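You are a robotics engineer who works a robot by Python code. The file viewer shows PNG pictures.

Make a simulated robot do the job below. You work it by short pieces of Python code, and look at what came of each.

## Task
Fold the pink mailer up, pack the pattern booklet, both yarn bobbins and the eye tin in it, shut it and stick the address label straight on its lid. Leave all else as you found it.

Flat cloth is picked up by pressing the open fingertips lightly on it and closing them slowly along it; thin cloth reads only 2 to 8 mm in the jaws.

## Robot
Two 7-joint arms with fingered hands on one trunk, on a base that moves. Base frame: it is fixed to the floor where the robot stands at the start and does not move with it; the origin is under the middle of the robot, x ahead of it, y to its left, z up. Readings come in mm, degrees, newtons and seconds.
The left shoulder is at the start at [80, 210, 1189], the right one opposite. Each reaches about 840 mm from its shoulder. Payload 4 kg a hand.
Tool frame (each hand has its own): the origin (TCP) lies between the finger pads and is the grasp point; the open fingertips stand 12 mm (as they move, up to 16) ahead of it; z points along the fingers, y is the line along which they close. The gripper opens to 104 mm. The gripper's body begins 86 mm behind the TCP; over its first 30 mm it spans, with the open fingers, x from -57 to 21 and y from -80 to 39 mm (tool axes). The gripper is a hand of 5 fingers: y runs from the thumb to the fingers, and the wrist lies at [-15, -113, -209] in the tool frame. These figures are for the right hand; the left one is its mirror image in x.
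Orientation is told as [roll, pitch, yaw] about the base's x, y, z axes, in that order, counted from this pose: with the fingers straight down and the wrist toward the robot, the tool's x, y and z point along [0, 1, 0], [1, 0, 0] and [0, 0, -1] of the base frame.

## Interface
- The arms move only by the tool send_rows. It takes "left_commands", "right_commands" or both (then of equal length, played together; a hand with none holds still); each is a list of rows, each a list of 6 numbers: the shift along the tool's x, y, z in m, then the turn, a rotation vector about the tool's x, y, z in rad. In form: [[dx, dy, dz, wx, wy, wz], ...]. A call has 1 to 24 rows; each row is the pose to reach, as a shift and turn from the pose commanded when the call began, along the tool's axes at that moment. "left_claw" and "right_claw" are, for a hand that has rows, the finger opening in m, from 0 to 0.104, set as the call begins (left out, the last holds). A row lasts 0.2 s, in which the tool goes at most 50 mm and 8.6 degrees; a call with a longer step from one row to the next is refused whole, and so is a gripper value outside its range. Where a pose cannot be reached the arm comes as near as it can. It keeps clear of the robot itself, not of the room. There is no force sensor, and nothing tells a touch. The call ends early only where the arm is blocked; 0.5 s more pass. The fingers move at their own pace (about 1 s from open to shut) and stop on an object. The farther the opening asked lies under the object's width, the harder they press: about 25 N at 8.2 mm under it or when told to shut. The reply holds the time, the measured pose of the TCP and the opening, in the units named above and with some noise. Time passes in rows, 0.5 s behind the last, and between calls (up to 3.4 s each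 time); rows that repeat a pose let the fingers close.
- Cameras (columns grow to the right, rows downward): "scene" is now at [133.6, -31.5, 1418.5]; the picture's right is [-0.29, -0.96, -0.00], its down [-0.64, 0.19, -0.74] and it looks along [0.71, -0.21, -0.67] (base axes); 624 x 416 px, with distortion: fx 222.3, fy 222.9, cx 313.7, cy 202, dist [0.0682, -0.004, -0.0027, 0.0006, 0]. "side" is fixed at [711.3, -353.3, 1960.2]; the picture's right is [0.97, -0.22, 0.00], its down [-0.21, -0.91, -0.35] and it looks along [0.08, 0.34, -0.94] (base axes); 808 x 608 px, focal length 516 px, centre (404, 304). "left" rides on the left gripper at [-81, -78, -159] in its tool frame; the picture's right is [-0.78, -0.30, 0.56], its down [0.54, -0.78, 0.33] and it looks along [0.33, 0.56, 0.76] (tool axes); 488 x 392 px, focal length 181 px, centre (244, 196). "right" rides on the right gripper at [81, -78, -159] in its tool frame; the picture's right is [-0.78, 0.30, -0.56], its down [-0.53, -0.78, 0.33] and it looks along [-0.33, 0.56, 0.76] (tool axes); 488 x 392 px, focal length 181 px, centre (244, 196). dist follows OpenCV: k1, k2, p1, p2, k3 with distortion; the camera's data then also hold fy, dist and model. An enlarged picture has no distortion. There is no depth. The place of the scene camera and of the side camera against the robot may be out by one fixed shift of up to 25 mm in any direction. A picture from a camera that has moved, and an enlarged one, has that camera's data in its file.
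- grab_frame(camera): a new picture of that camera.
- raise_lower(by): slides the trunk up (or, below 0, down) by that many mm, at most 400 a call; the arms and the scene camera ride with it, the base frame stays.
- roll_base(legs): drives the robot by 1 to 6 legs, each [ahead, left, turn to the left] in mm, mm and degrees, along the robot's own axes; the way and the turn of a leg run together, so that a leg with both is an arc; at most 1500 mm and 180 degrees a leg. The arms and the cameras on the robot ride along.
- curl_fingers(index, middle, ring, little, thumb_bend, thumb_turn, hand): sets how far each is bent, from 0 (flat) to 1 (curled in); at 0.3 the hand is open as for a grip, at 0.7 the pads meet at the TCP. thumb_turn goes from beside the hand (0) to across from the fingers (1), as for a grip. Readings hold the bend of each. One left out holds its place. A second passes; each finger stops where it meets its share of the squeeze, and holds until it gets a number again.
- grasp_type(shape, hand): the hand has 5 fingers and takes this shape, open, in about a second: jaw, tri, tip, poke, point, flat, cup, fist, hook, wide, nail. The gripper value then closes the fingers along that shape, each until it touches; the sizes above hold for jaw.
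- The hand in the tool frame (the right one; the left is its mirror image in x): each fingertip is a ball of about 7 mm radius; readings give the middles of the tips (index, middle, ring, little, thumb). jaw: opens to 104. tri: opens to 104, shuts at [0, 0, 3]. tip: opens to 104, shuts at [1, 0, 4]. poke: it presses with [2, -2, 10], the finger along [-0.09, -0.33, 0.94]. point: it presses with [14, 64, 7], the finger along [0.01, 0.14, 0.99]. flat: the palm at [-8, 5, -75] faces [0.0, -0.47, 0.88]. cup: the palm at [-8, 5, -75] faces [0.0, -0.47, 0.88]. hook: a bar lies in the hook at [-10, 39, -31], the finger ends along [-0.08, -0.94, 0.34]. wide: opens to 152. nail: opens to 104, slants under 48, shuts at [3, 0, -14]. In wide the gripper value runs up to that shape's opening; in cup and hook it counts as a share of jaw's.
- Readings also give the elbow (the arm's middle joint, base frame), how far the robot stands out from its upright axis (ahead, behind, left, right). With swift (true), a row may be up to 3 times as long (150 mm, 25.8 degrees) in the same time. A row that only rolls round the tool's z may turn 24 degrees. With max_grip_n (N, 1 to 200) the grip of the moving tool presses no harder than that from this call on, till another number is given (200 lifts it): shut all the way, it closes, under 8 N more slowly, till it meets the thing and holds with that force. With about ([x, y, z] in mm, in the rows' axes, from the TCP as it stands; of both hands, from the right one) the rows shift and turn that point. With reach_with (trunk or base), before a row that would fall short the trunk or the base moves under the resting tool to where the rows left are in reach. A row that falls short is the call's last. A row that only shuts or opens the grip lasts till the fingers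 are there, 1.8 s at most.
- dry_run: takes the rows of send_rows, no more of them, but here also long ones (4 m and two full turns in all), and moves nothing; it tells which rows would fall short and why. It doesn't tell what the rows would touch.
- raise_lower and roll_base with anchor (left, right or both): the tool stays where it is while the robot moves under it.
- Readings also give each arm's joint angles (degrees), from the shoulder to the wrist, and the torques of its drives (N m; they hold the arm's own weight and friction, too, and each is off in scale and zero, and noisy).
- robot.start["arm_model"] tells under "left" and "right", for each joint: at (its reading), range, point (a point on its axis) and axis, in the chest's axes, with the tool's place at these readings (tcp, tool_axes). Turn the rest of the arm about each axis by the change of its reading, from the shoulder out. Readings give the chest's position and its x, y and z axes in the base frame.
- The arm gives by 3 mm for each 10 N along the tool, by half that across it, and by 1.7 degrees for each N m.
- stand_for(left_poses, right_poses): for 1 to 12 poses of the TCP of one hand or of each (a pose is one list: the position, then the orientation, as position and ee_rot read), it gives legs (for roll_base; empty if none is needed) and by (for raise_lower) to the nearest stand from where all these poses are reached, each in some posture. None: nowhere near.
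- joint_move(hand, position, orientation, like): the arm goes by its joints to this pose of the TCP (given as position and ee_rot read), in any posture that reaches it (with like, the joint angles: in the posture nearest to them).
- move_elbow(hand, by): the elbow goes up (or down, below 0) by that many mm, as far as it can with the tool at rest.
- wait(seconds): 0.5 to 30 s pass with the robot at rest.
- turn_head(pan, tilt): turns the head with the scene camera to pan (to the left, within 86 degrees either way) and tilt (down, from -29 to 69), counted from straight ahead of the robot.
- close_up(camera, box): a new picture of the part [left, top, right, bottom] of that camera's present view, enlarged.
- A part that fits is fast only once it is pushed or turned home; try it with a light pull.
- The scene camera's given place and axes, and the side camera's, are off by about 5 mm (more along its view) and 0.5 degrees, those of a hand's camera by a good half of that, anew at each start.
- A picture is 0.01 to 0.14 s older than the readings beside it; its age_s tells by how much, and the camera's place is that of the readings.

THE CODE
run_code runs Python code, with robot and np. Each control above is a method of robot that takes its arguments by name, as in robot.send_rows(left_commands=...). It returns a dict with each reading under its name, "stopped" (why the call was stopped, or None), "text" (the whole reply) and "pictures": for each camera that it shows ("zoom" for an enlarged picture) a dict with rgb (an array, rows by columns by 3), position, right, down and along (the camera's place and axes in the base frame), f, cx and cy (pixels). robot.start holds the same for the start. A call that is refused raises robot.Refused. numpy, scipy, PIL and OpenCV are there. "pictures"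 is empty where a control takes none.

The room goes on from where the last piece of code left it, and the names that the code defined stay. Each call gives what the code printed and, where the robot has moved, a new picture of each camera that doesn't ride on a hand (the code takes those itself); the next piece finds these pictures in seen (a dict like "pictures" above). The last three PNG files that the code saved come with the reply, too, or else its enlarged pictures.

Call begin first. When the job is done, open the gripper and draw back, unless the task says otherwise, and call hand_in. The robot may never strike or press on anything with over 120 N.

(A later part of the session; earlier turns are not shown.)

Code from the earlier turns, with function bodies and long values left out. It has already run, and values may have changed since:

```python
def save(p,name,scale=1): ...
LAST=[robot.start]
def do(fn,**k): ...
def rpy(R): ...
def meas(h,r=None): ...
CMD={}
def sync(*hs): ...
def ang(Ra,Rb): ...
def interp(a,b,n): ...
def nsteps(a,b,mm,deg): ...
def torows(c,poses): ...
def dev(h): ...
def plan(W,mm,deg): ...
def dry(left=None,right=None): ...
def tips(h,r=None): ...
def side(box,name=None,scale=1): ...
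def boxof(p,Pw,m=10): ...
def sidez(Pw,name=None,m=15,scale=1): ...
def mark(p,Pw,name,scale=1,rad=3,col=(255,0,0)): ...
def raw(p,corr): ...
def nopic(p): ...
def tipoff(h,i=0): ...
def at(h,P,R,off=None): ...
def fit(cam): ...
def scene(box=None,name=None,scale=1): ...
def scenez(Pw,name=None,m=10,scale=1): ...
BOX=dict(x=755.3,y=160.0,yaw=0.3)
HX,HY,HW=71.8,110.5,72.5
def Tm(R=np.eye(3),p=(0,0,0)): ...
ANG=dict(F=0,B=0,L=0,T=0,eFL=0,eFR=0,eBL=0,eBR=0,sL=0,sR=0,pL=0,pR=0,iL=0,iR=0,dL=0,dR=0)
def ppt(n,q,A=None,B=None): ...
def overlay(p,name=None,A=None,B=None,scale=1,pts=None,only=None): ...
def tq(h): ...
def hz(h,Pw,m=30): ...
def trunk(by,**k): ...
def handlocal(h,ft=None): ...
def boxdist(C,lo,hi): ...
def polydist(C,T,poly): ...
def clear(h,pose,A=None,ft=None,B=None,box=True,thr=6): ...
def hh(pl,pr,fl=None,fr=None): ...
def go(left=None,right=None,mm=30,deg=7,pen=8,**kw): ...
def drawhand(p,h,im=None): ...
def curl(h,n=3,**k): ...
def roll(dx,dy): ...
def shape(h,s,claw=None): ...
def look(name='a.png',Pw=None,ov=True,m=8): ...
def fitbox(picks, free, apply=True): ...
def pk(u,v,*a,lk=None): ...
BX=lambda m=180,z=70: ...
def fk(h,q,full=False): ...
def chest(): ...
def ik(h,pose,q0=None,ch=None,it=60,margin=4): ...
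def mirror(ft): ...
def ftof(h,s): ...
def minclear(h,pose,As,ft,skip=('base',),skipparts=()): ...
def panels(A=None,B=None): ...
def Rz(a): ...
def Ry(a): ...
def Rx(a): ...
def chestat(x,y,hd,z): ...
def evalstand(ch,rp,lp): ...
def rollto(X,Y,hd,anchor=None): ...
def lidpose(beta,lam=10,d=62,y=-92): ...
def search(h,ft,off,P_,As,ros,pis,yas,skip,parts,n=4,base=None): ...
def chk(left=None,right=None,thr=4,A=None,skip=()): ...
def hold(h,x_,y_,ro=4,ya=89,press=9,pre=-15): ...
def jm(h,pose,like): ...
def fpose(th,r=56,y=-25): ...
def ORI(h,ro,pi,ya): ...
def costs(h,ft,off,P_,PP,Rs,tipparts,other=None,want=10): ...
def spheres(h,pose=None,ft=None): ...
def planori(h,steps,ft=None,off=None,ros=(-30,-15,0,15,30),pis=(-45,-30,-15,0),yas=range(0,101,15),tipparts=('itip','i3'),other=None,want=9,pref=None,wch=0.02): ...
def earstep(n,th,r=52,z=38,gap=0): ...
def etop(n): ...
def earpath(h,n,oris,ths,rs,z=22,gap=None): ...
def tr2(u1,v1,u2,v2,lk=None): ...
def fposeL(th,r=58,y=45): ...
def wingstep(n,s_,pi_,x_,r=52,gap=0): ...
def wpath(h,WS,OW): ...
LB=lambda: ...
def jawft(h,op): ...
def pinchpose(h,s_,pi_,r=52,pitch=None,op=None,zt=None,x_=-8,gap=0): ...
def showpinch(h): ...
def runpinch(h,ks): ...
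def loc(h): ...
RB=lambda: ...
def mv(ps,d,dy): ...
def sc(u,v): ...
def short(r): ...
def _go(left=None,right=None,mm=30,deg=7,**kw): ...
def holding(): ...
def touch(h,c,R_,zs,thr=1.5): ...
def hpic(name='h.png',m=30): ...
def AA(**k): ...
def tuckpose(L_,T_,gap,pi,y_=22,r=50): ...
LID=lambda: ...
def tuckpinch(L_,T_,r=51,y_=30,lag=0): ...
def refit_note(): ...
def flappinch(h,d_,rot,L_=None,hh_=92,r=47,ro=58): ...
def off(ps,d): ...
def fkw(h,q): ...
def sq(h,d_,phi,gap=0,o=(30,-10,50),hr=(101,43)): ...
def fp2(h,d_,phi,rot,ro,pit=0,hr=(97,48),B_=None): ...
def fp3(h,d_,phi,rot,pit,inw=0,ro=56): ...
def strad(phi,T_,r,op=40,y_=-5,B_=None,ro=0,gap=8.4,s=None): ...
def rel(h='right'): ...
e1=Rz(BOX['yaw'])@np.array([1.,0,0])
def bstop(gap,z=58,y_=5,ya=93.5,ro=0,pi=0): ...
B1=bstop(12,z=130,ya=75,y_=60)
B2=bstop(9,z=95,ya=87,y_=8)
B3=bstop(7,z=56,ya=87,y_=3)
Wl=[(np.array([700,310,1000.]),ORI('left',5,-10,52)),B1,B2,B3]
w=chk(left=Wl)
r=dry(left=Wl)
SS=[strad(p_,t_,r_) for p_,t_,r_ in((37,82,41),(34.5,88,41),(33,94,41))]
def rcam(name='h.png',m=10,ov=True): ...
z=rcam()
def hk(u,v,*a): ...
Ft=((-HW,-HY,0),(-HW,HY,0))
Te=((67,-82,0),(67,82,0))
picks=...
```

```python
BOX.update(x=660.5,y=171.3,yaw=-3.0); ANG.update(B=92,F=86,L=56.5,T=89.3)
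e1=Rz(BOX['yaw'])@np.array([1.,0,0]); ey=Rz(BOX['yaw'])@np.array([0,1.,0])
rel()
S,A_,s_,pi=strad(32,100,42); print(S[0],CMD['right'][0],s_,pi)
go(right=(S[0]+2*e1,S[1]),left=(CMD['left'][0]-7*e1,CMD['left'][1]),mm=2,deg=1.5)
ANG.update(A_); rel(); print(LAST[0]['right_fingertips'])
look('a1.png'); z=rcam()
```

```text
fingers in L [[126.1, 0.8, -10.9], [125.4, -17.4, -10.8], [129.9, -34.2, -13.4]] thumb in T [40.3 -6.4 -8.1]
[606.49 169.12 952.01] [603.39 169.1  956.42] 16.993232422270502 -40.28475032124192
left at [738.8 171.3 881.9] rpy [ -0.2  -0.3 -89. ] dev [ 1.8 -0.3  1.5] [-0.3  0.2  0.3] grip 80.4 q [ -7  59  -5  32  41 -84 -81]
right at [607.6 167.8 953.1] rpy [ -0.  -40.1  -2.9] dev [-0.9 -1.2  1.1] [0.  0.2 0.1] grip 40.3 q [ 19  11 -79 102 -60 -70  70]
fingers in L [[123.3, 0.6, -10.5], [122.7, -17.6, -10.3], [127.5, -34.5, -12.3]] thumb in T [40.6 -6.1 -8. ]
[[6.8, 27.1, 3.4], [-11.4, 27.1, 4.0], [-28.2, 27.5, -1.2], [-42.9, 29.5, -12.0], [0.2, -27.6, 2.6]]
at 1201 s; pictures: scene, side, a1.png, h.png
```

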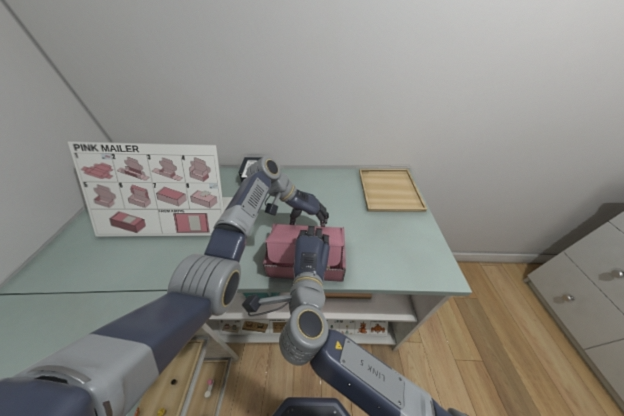

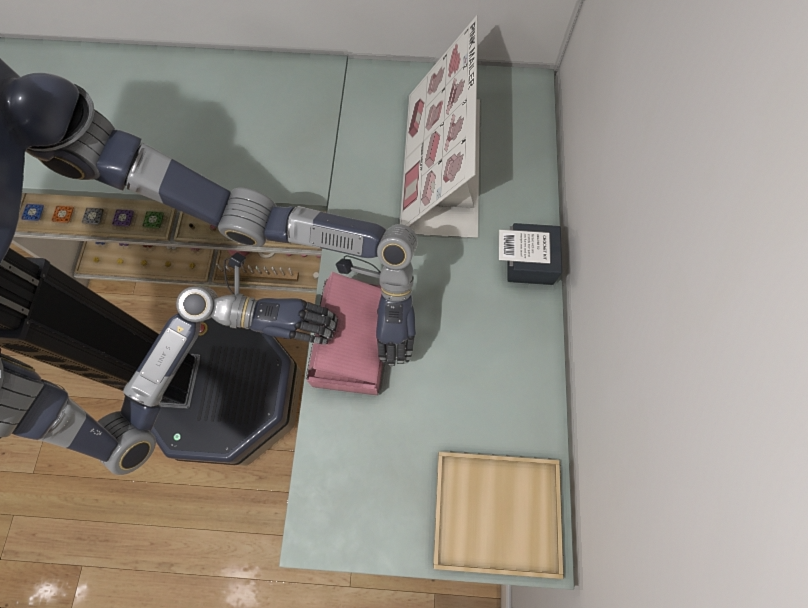

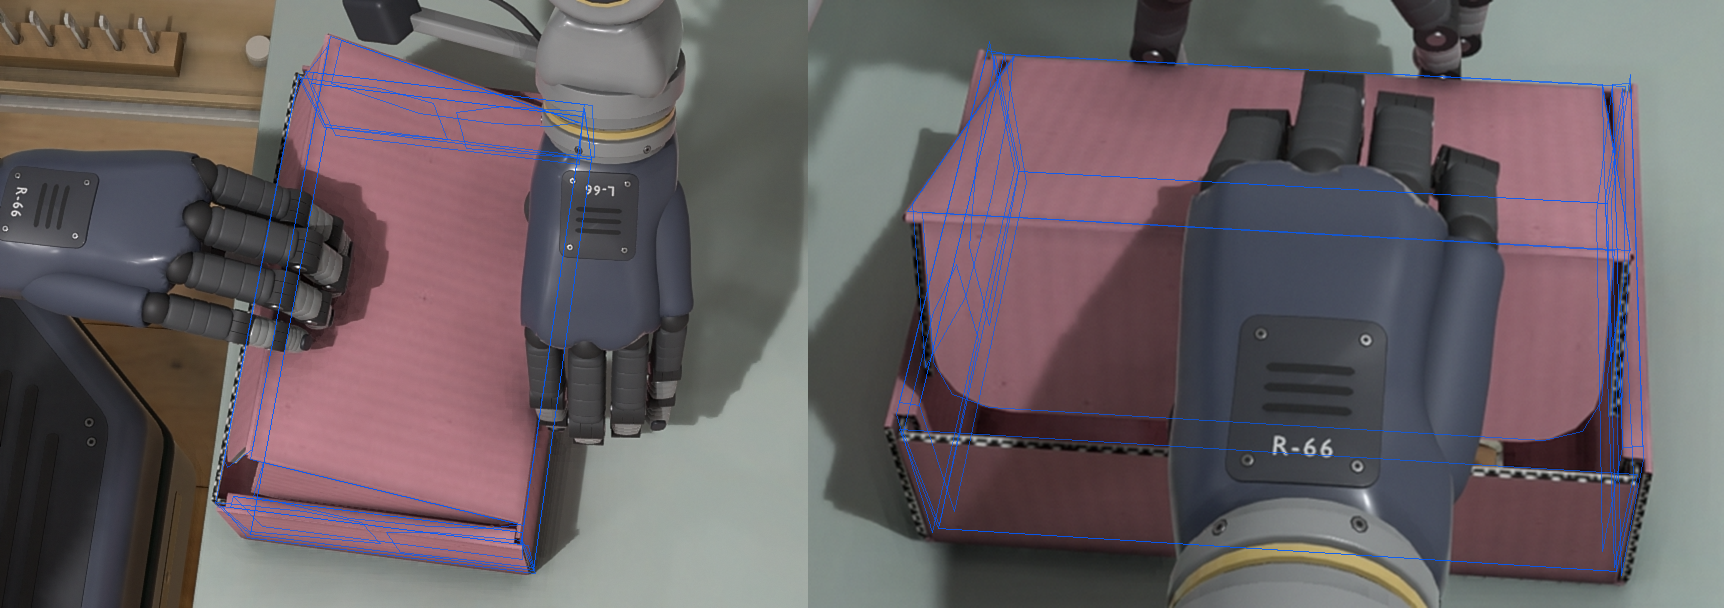

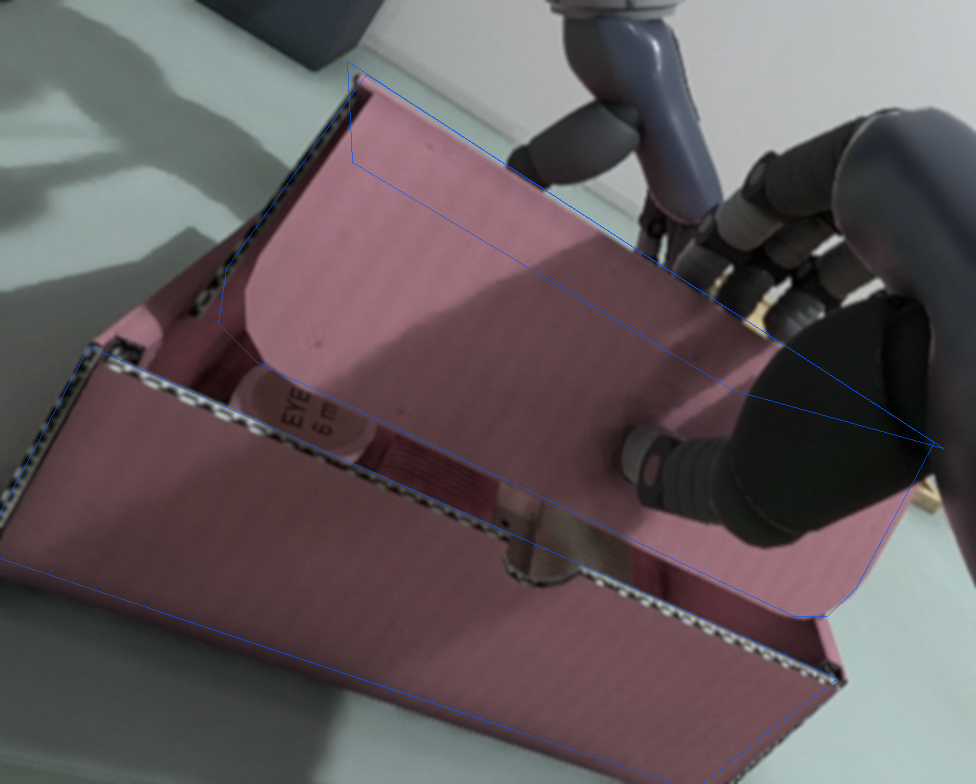

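```python
Fb=((-HX-1.5,-HY,-1),(-HX-1.5,HY,-1))
picks=[pk(330,35,'L',(140,102.5,0)),pk(244,459,'L',(140,-102.5,0)),pk(519,524,'L',(0,-102.5,0)),pk(231,459,'T',(52,-98,0)),pk(530,573,'base',(HX+1,-113.5,0)),pk(223,460,'F',*Ft),pk(287,120,'F',*Ft),
pk(905,216,'L',(140,102.5,0)),pk(1633,259,'L',(140,-102.5,0)),pk(1050,445,'F',*Ft),pk(1600,478,'F',*Ft),pk(1100,416,'T',*Te),pk(1520,442,'T',*Te),pk(1100,551,'base',*Fb),pk(1550,577,'base',*Fb),
hk(359,78,'L',(140,102.5,0)),hk(200,406,'F',*Ft),hk(700,622,'F',*Ft),hk(420,441,'T',*Te),hk(720,582,'T',*Te)]
fitbox(picks,['x','y','yaw','L','T','B','F'])
def margin(A_=None):
    Rb=Rz(BOX['yaw']); t=Rb.T@(ppt('T',(67,0,-1.5),A_)-ppt('F',(-HW,0,1.5),A_)); return np.round(t[[0,2]],1)
print('phi',180-ANG['B']-ANG['L'],margin())
for ph,T_ in((31,104),(30,106),(28,105),(26,105),(24,104),(22,104)): print(ph,T_,margin(AA(L=180-ANG['B']-ph,T=T_)))
rel()
```

```text
{'x': 658.6, 'y': 171.4, 'yaw': -3.0, 'L': 56.1, 'T': 102.0, 'B': 91.9, 'F': 86.1} res mm [-1.5  0.7  1.2 -0.1  0.6  0.5 -1.5  4.3  0.3  1.5  1.4  0.5  0.2  0.2 -0.6 -0.7 -0.2 -0.1 -0.5 -0.7 -0.2  0.6 -3.7 -3.7 -1.2  0.2  0.3  0.4]
phi 31.963833543782265 [ 1.6 11.7]
31 104 [3.7 8.5]
30 106 [5.8 5.4]
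28 105 [4.5 0.8]
26 105 [ 4.6 -4.1]
24 104 [ 3.7 -8.8]
22 104 [  4.1 -13.7]
fingers in L [[121.8, 0.5, -11.5], [121.2, -17.7, -11.3], [126.0, -34.5, -13.3]] thumb in T [39.6 -6.2 -7.8]
at 1201 s; pictures: none, as the robot has not moved
```

```python
pm=meas('right'); t0=ppt('T',(40,-6,-8)); A_=AA(L=180-ANG['B']-30,T=106.5); d=ppt('T',(40,-6,-8),A_)-t0; print(d)
R_=Rz(BOX['yaw'])@ORI('right',0,-41,0); o=np.array(LAST[0]['right_fingertips'][4])
tg=at('right',CMD['right'][0]+CMD['right'][1]@o+d+0.5*e1,R_,o)
go(right=tg,left=(CMD['left'][0]-1.0*e1,CMD['left'][1]),mm=1.5,deg=1.5)
ANG.update(A_); rel(); print(LAST[0]['right_fingertips'])
look('a1.png'); z=rcam()
```

```text
[ 1.59 -0.08 -6.28]
left at [736.5 170.7 882.3] rpy [ -0.2  -0.3 -89.1] dev [ 0.5 -1.   1.9] [-0.3  0.2  0.2] grip 79.0 q [ -7  58  -5  33  41 -84 -81]
right at [610.  168.2 946.5] rpy [  0.2 -40.7  -3. ] dev [-0.4 -0.7  0.5] [0.2 0.3 0.1] grip 39.2 q [ 20  10 -79 101 -61 -68  71]
fingers in L [[116.3, 1.0, -11.2], [115.6, -17.2, -11.0], [120.3, -34.0, -13.1]] thumb in T [39.9 -5.6 -6.7]
[[6.8, 27.1, 3.4], [-11.4, 27.1, 4.0], [-28.2, 27.5, -1.2], [-42.9, 29.5, -12.0], [0.2, -27.6, 2.6]]
at 1202 s; pictures: scene, side, a1.png, h.png
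```

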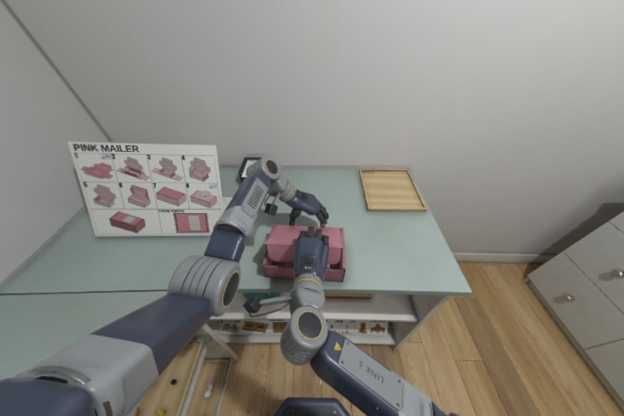

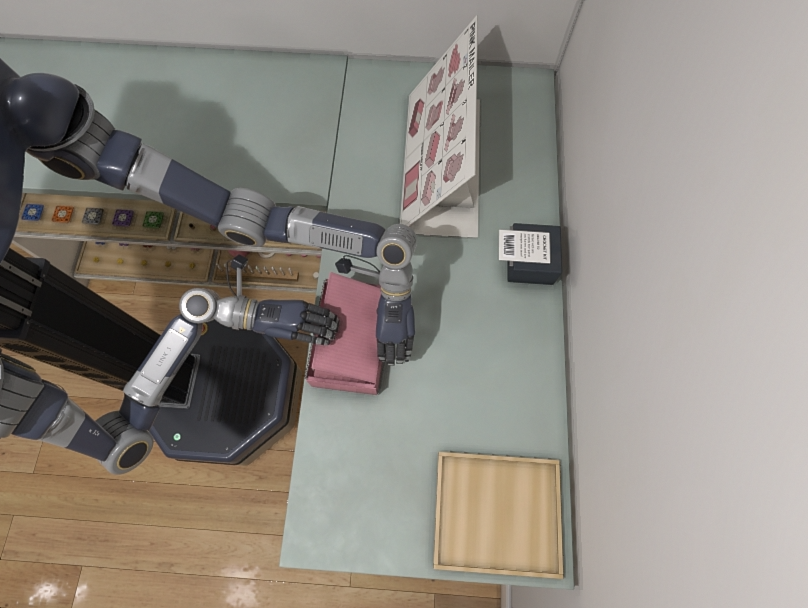

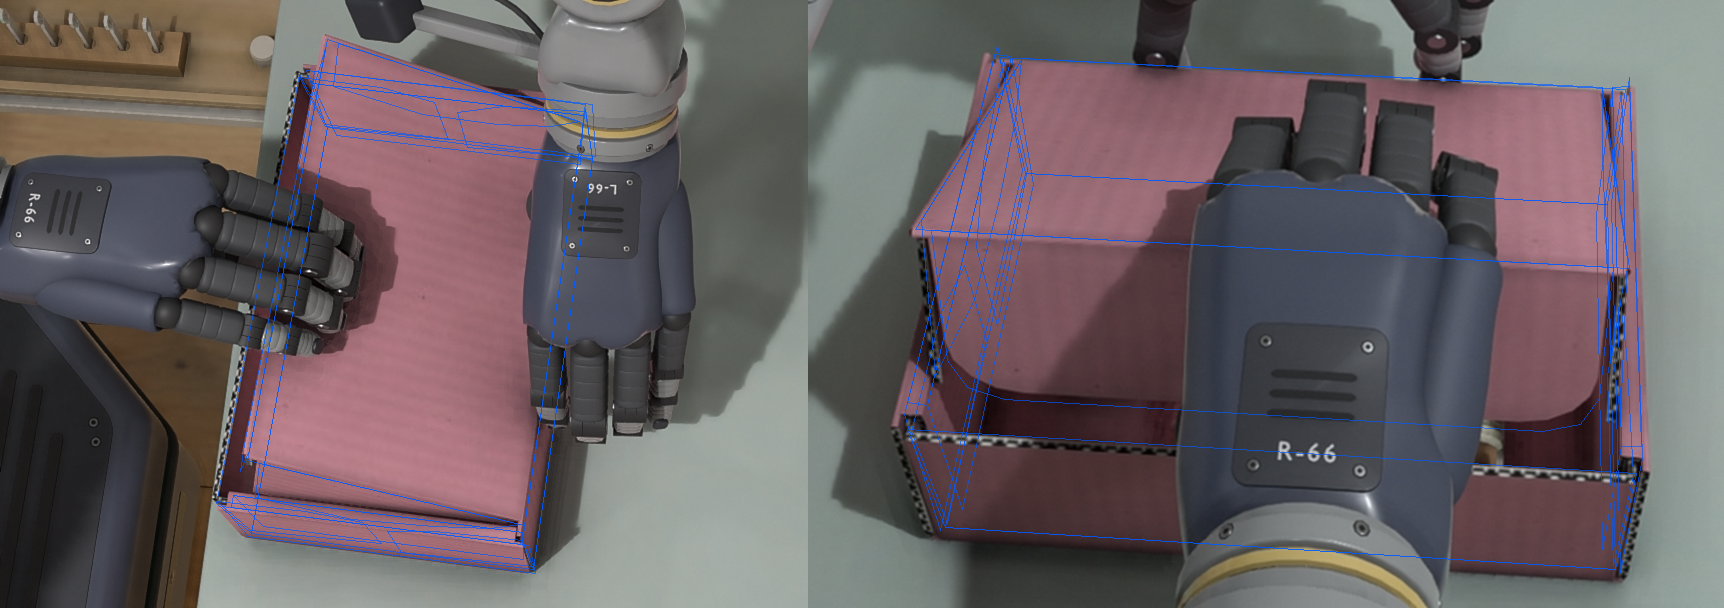

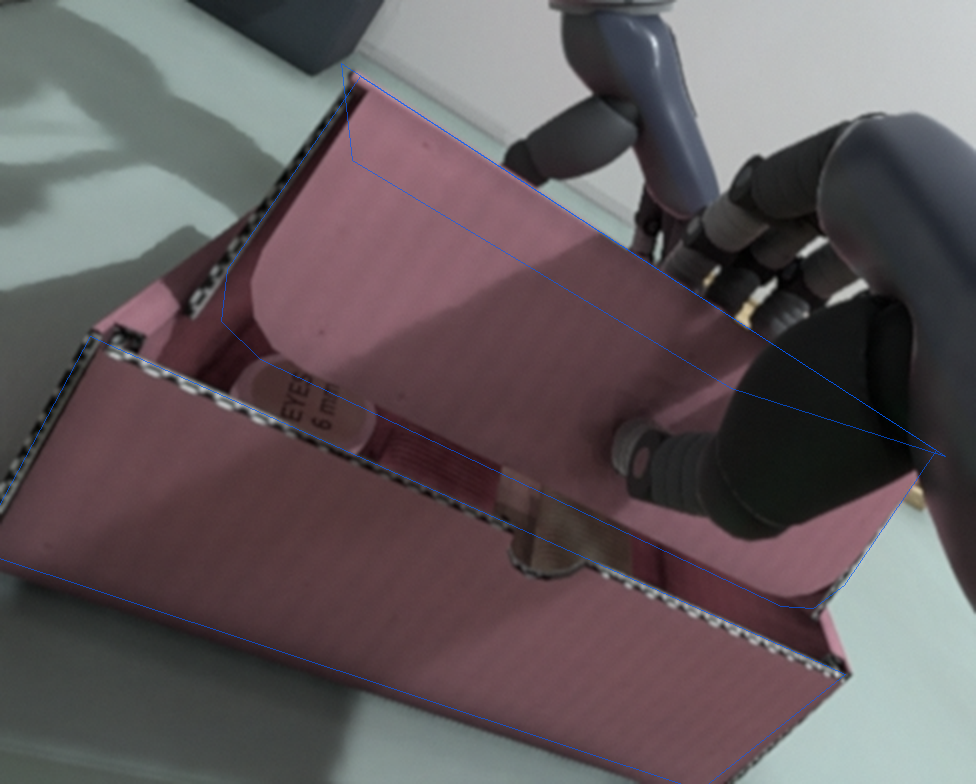

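```python
ANG['T']=110; t0=ppt('T',(40,-6,-8)); P0=CMD['right'][0]+CMD['right'][1]@o
TG=[]
for ph,T_,pi in((27,109,-43),(24,106,-45),(21.5,103,-46)):
    A_=AA(L=180-ANG['B']-ph,T=T_); d=ppt('T',(40,-6,-8),A_)-t0
    TG.append(at('right',P0+d,Rz(BOX['yaw'])@ORI('right',0,pi,0),o)); print(np.round(d,1),margin(A_),clear('right',TG[-1],A_,thr=10))
go(right=TG,mm=2.5,deg=1.5)
ANG.update(A_); rel(); print(LAST[0]['right_fingertips'],dev('left'))
look('a1.png'); z=rcam()
```

```text
[-2.2  0.1 -6.9] [ 9.1 -2.6] [('L', 'mtip', 2.3), ('T', 'ttip', -0.0)]
[ -5.3   0.3 -13.6] [ 6.  -9.2] [('L', 'mtip', 1.7), ('T', 'ttip', -0.0)]
[ -8.    0.4 -19.1] [  3.  -14.7] [('F', 'ttip', 4.7), ('L', 'mtip', 1.1), ('T', 'ttip', -0.0)]
right at [601.6 169.5 927.9] rpy [  0.3 -45.9  -3. ] dev [ 1.1  0.1 -0.6] [0.2 0.1 0.2] grip 41.3 q [ 25  -5 -75  97 -82 -54  78]
fingers in L [[115.8, 0.3, -9.9], [115.7, -17.4, -8.3], [120.3, -33.1, -11.3]] thumb in T [40.3 -4.7 -7.4]
[[5.2, 27.9, 3.7], [-12.5, 26.5, 4.3], [-28.2, 27.5, -1.2], [-42.9, 29.5, -12.0], [0.2, -27.6, 2.6]] (array([ 0.67, -1.24,  0.11]), array([-0.41,  0.49,  0.18]))
at 1205 s; pictures: scene, side, a1.png, h.png
```

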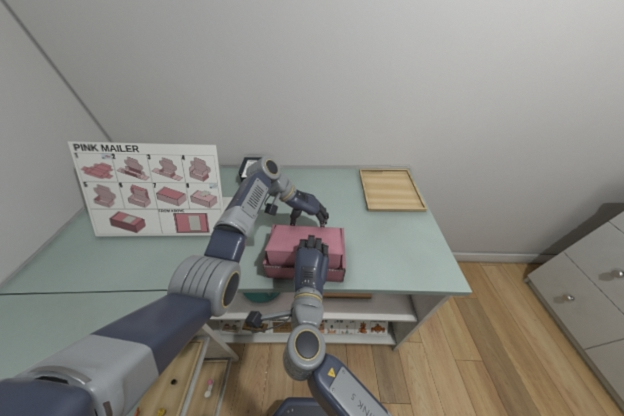

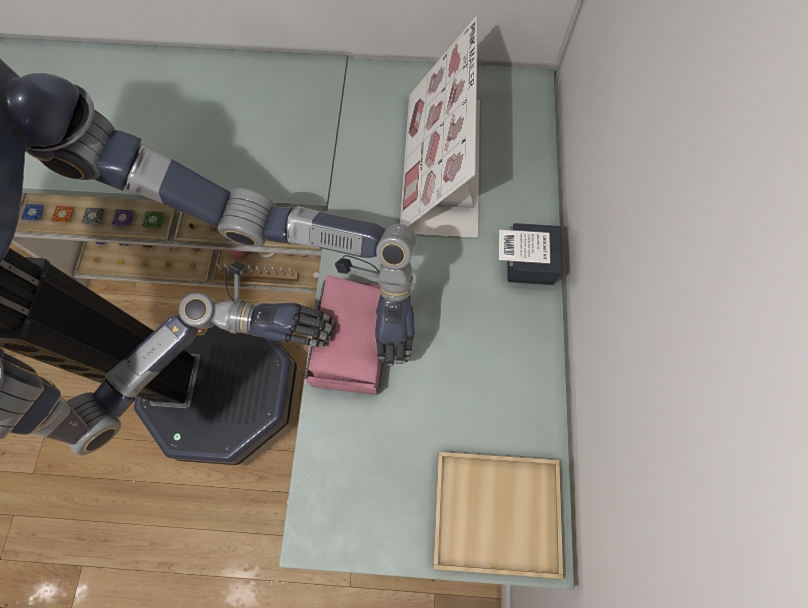

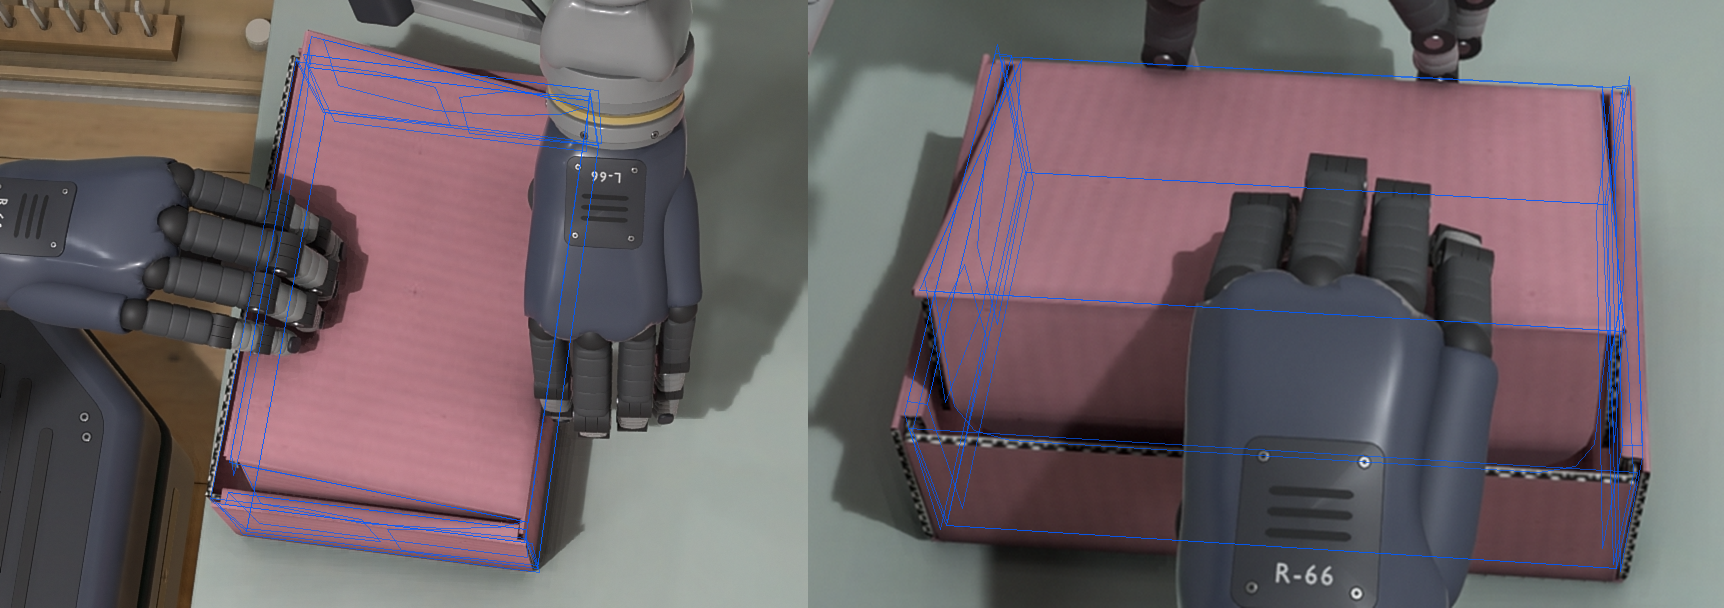

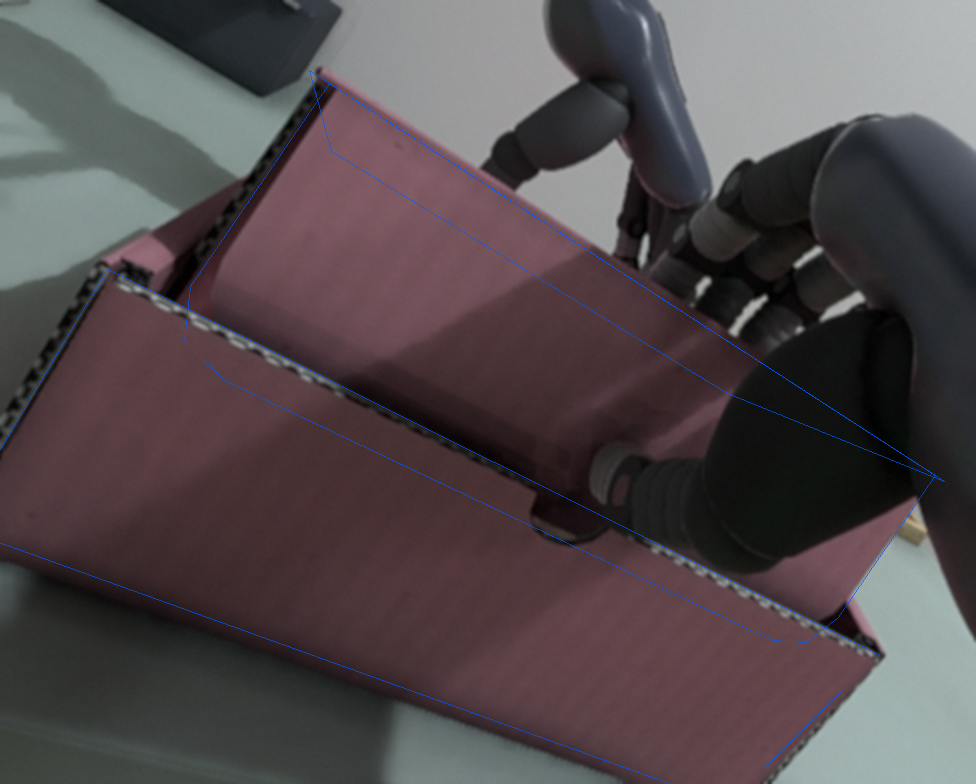

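```python
om=np.array([-11.5,27.1,4.0]); Pf=CMD['right'][0]+CMD['right'][1]@om
TL=panels()['L'][0]; lf=(Pf-TL[:3,3])@TL[:3,:3]; print(lf)
def press(ph,pi,h_=None,zz=None):
    A_=AA(L=180-ANG['B']-ph,T=np.interp(ph,[0,10,21.5],[90,94,100]))
    return at('right',ppt('L',(lf[0] if h_ is None else h_,lf[1],lf[2] if zz is None else zz),A_),Rz(BOX['yaw'])@ORI('right',0,pi,0),om),A_
PP=[press(20.5,-36),press(19,-26),press(15,-20),press(10,-15)]
for p,A_ in PP: print(np.round(p[0]),clear('right',p,A_,thr=10),hh(CMD['left'],p))
go(right=[p for p,_ in PP[:2]],left=(CMD['left'][0]+4*e1,CMD['left'][1]),mm=3,deg=2.5)
ANG.update(PP[1][1]); z=rcam('h0.png')
go(right=[p for p,_ in PP[2:]],mm=3,deg=2.5)
ANG.update(PP[-1][1]); rel(); print(LAST[0]['right_fingertips'],dev('left'))
look('a1.png'); z=rcam()
```

```text
[117.14 -16.53  -9.16]
[597. 170. 931.] [('L', 'mtip', 0.4), ('T', 'ttip', 5.7)] ('cam', 'i1', 84.0)
[594. 170. 932.] [('L', 'mtip', 0.4)] ('cam', 'palm', 75.2)
[590. 170. 927.] [('L', 'mtip', 0.5)] ('cam', 'palm', 72.7)
[587. 170. 920.] [('L', 'mtip', 0.5)] ('cam', 'palm', 72.3)
left at [738.7 170.5 882.5] rpy [ -0.5  -0.4 -89.1] dev [-1.3 -0.9  2.1] [-0.4  0.5  0.2] grip 83.2 q [ -7  59  -5  32  41 -84 -81]
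right at [595.4 169.4 931.5] rpy [  0.1 -26.1  -2.8] dev [ 1.4 -0.4 -0.8] [ 0.1 -0.1  0.3] grip 39.6 q [ 12  17 -72 105 -40 -80  63]
right at [587.9 169.9 920.7] rpy [  0.3 -15.3  -2.8] dev [ 1.  -0.2  0.7] [ 0.3 -0.3  0.3] grip 40.1 q [  7  22 -65 104 -25 -88  59]
fingers in L [[116.6, 1.0, -10.2], [116.6, -17.2, -10.3], [118.0, -33.3, -15.0]] thumb in T [ 10.   -5.1 -27.1]
[[6.1, 26.8, 3.9], [-12.1, 26.8, 3.7], [-28.2, 27.5, -1.2], [-42.9, 29.5, -12.0], [0.2, -27.6, 2.6]] (array([-0.98, -0.84,  2.01]), array([-0.41,  0.49,  0.18]))
at 1209 s; pictures: scene, side, h0.png, a1.png, h.png
```

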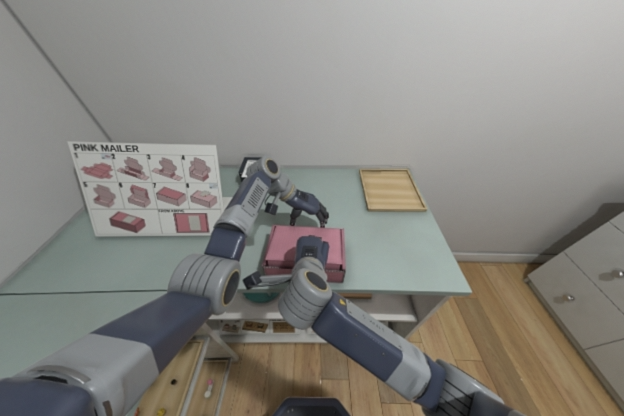

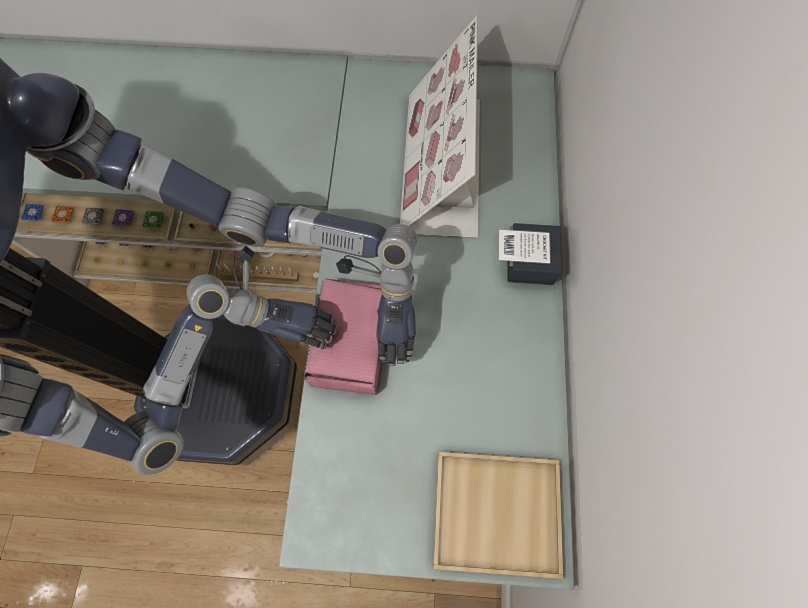

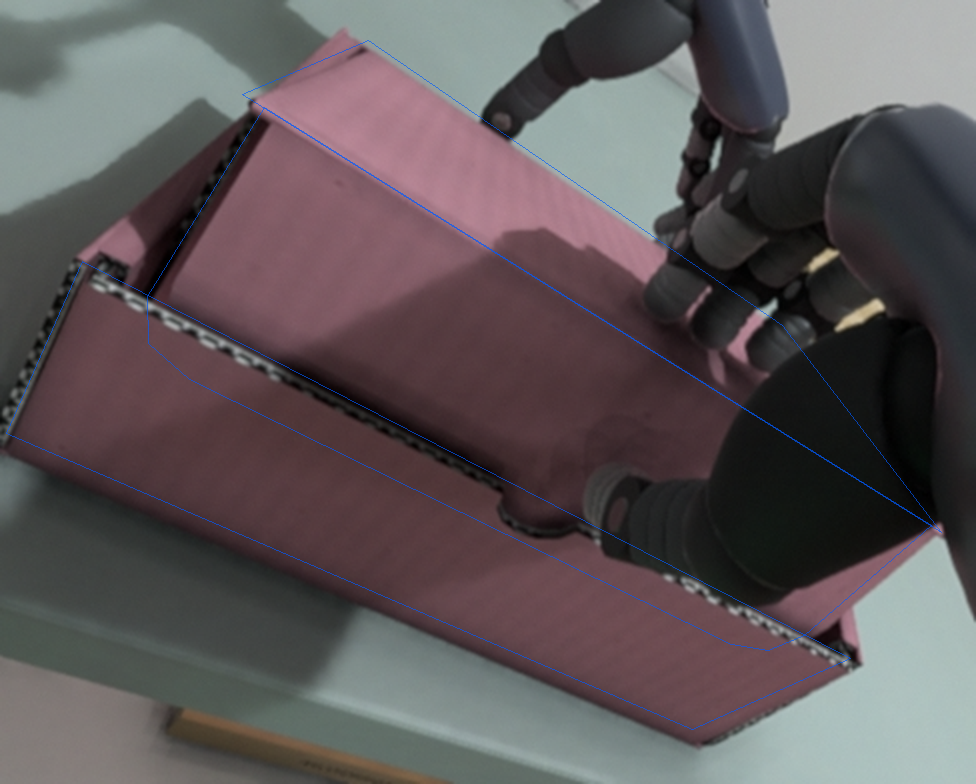

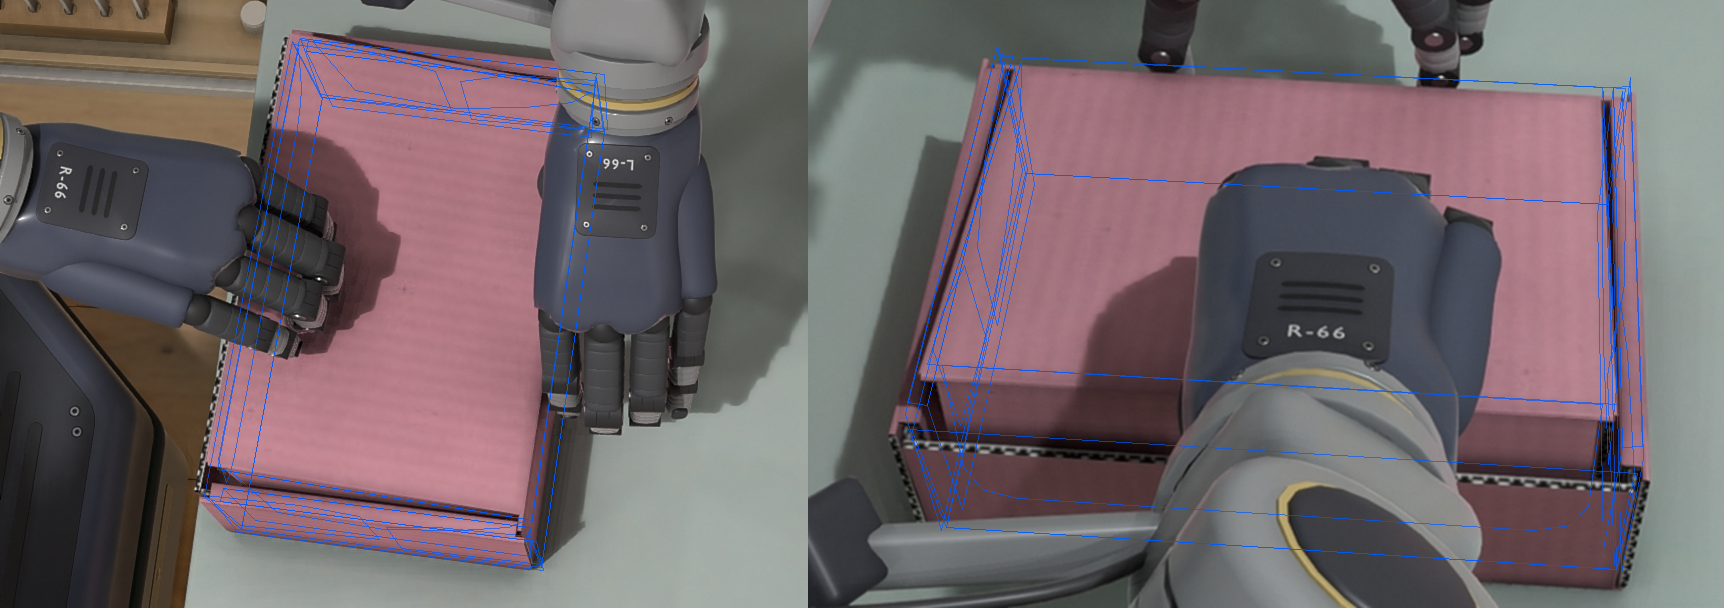

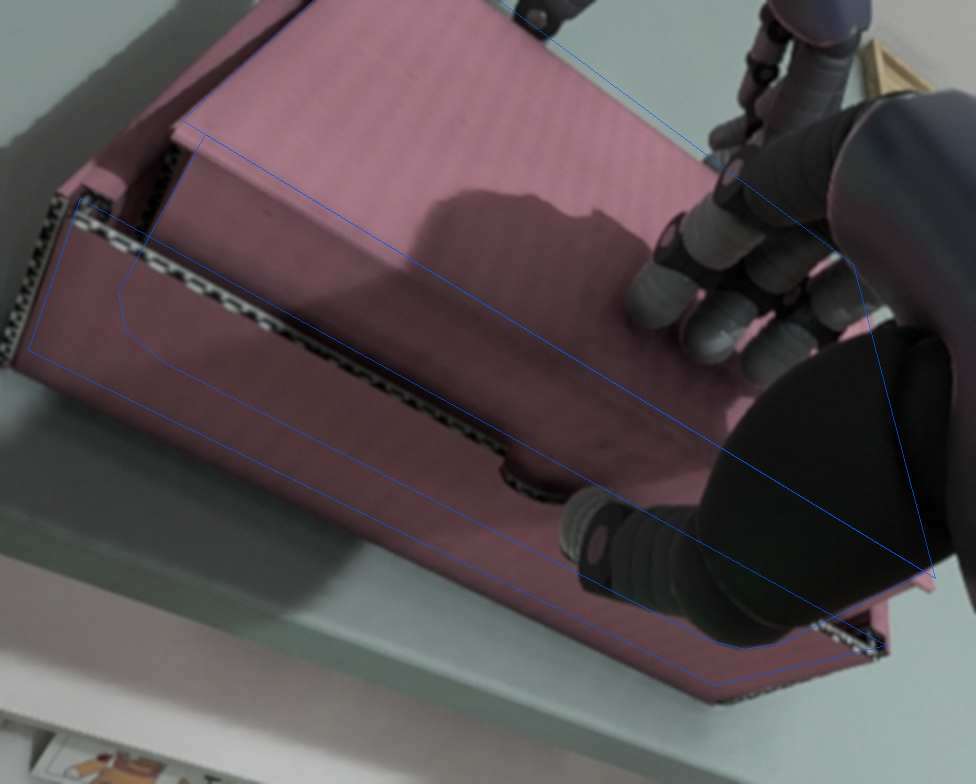

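```python
BOX['x']-=2.5; lf[0]=119; lf[2]=-9.0
for ph in (7,4.5,2.5,1,0):
    p,A_=press(ph,-14)
    go(right=p,mm=2.5,deg=2,quiet=True); d=dev('right'); print(ph,np.round(d[0],1),np.round(d[1],1),np.round(tips('right')[:3,2],1),LAST[0]['right_bend'],LAST[0]['right_joint torques'])
    ANG.update(A_)
    if d[0][2]>3.5: break
look('a1.png'); z=rcam()
```

```text
7 [ 1.9 -1.2  0.9] [ 0.1 -0.3  0.2] [918.3 918.7 923.3] [0.55, 0.55, 0.55, 0.55, 0.55, 1.0] [-0.26, 7.39, 1.53, 4.21, -0.66, 0.24, 0.01]
4.5 [ 1.5 -1.9 -0.3] [ 0.1 -0.2  0.3] [911.9 911.3 917. ] [0.55, 0.55, 0.55, 0.55, 0.55, 1.0] [0.79, 7.17, 1.55, 4.45, -1.1, 0.19, -0.09]
2.5 [ 1.  -0.1  0.1] [ 0.1 -0.3  0.2] [908.3 908.5 913.3] [0.55, 0.55, 0.55, 0.55, 0.55, 1.0] [0.31, 7.43, 1.48, 4.58, -0.96, 0.3, 0.08]
1 [ 0.9 -1.4 -0.7] [ 0.1 -0.2  0.3] [904.3 903.1 909.4] [0.55, 0.54, 0.55, 0.55, 0.55, 1.0] [0.15, 7.19, 1.42, 4.72, -0.91, 0.37, 0.02]
0 [ 0.8 -1.2  0.2] [-0.  -0.2  0.3] [903.1 903.2 908.2] [0.55, 0.54, 0.55, 0.55, 0.55, 1.0] [0.68, 6.76, 1.44, 4.69, -1.12, 0.19, -0.09]
at 1213 s; pictures: scene, side, a1.png, h.png
```

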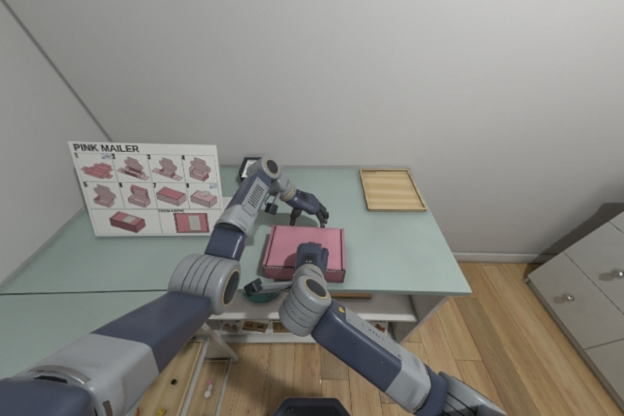

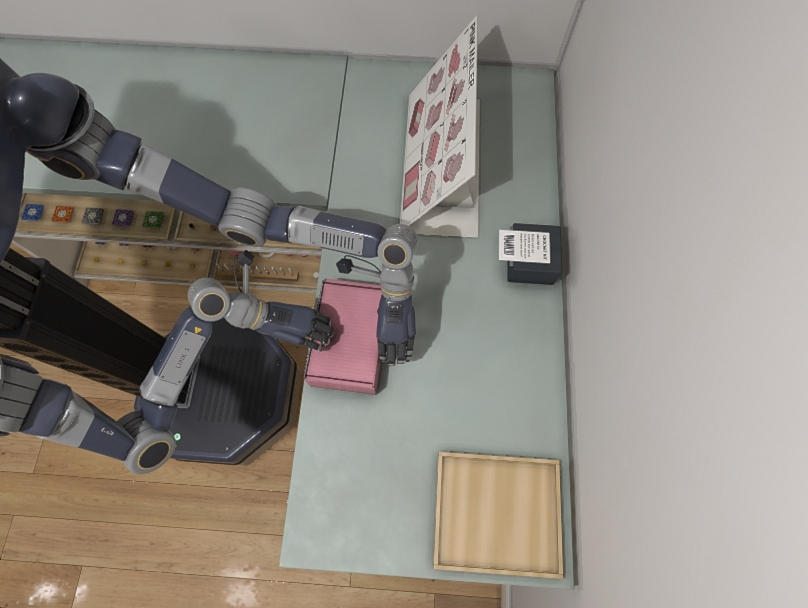

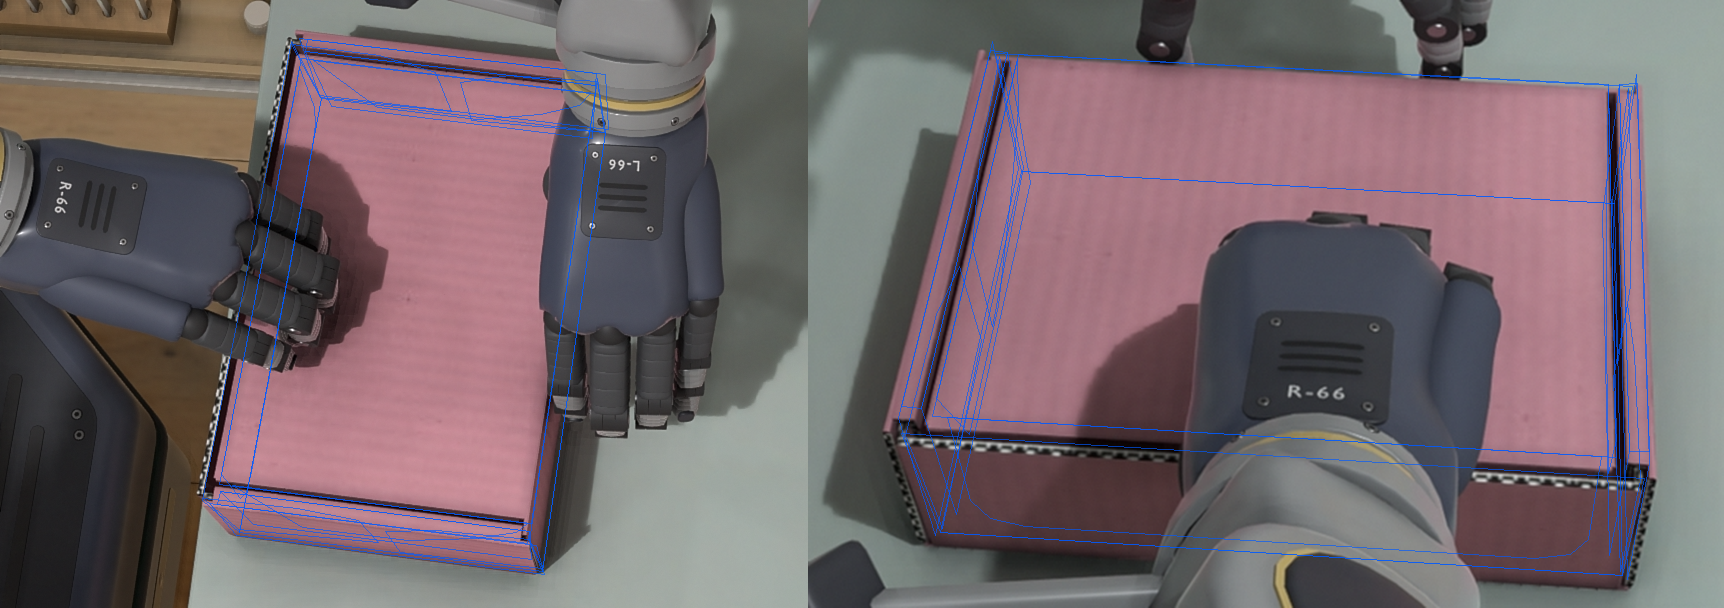

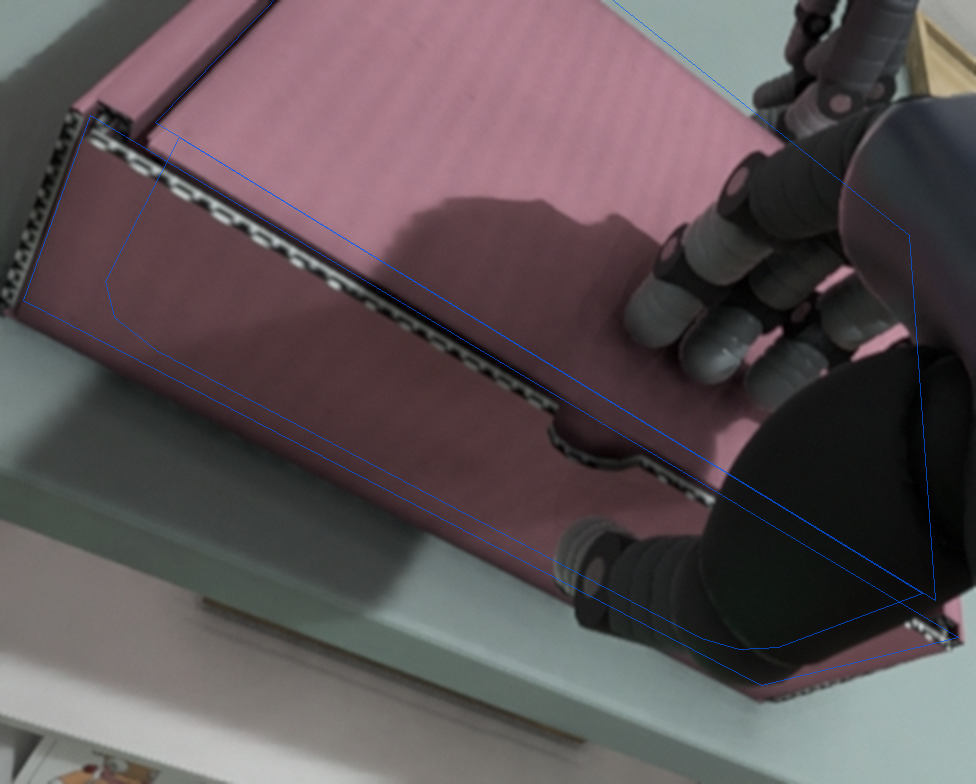

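```python
for ph in (-1,-1.8,-2.5):
    p,A_=press(ph,-14)
    go(right=[p,p],mm=2.5,deg=2,quiet=True); d=dev('right'); print(ph,np.round(d[0],1),np.round(d[1],1),np.round(tips('right')[:3,2],1),LAST[0]['right_bend'],LAST[0]['right_joint torques'])
    if d[0][2]>2.0: break
z=rcam('h0.png',ov=False)
p,A_=press(0,-14)
go(right=[(p[0]+[0,0,2],p[1]),(p[0]+[0,0,15],p[1])],mm=2.5)
do('wait',seconds=1.5)
look('a1.png',ov=False); z=rcam(ov=False)
```

```text
-1 [ 0.6 -1.1 -0.2] [ 0.1 -0.2  0.2] [900.6 901.9 905.7] [0.55, 0.54, 0.55, 0.55, 0.55, 1.0] [0.27, 6.91, 1.83, 4.89, -1.03, 0.34, 0.06]
-1.8 [ 0.1 -1.1 -0. ] [ 0.1 -0.3  0.2] [899.2 900.5 904.2] [0.55, 0.55, 0.55, 0.55, 0.55, 1.0] [0.1, 6.89, 1.2, 4.49, -0.73, 0.14, 0.02]
-2.5 [ 0.6 -1.1  1.8] [ 0.1 -0.5  0.2] [899.6 899.2 904.7] [0.55, 0.55, 0.55, 0.55, 0.55, 1.0] [0.07, 5.46, 1.12, 3.48, -0.04, 0.06, -0.06]
right at [579.7 169.4 914.6] rpy [  0.1 -14.1  -2.8] dev [ 0.6 -1.  -0.5] [ 0.1 -0.1  0.2] grip 40.4 q [  7  21 -65 105 -26 -88  59]
at 1219 s; pictures: scene, side, h0.png, a1.png, h.png
```

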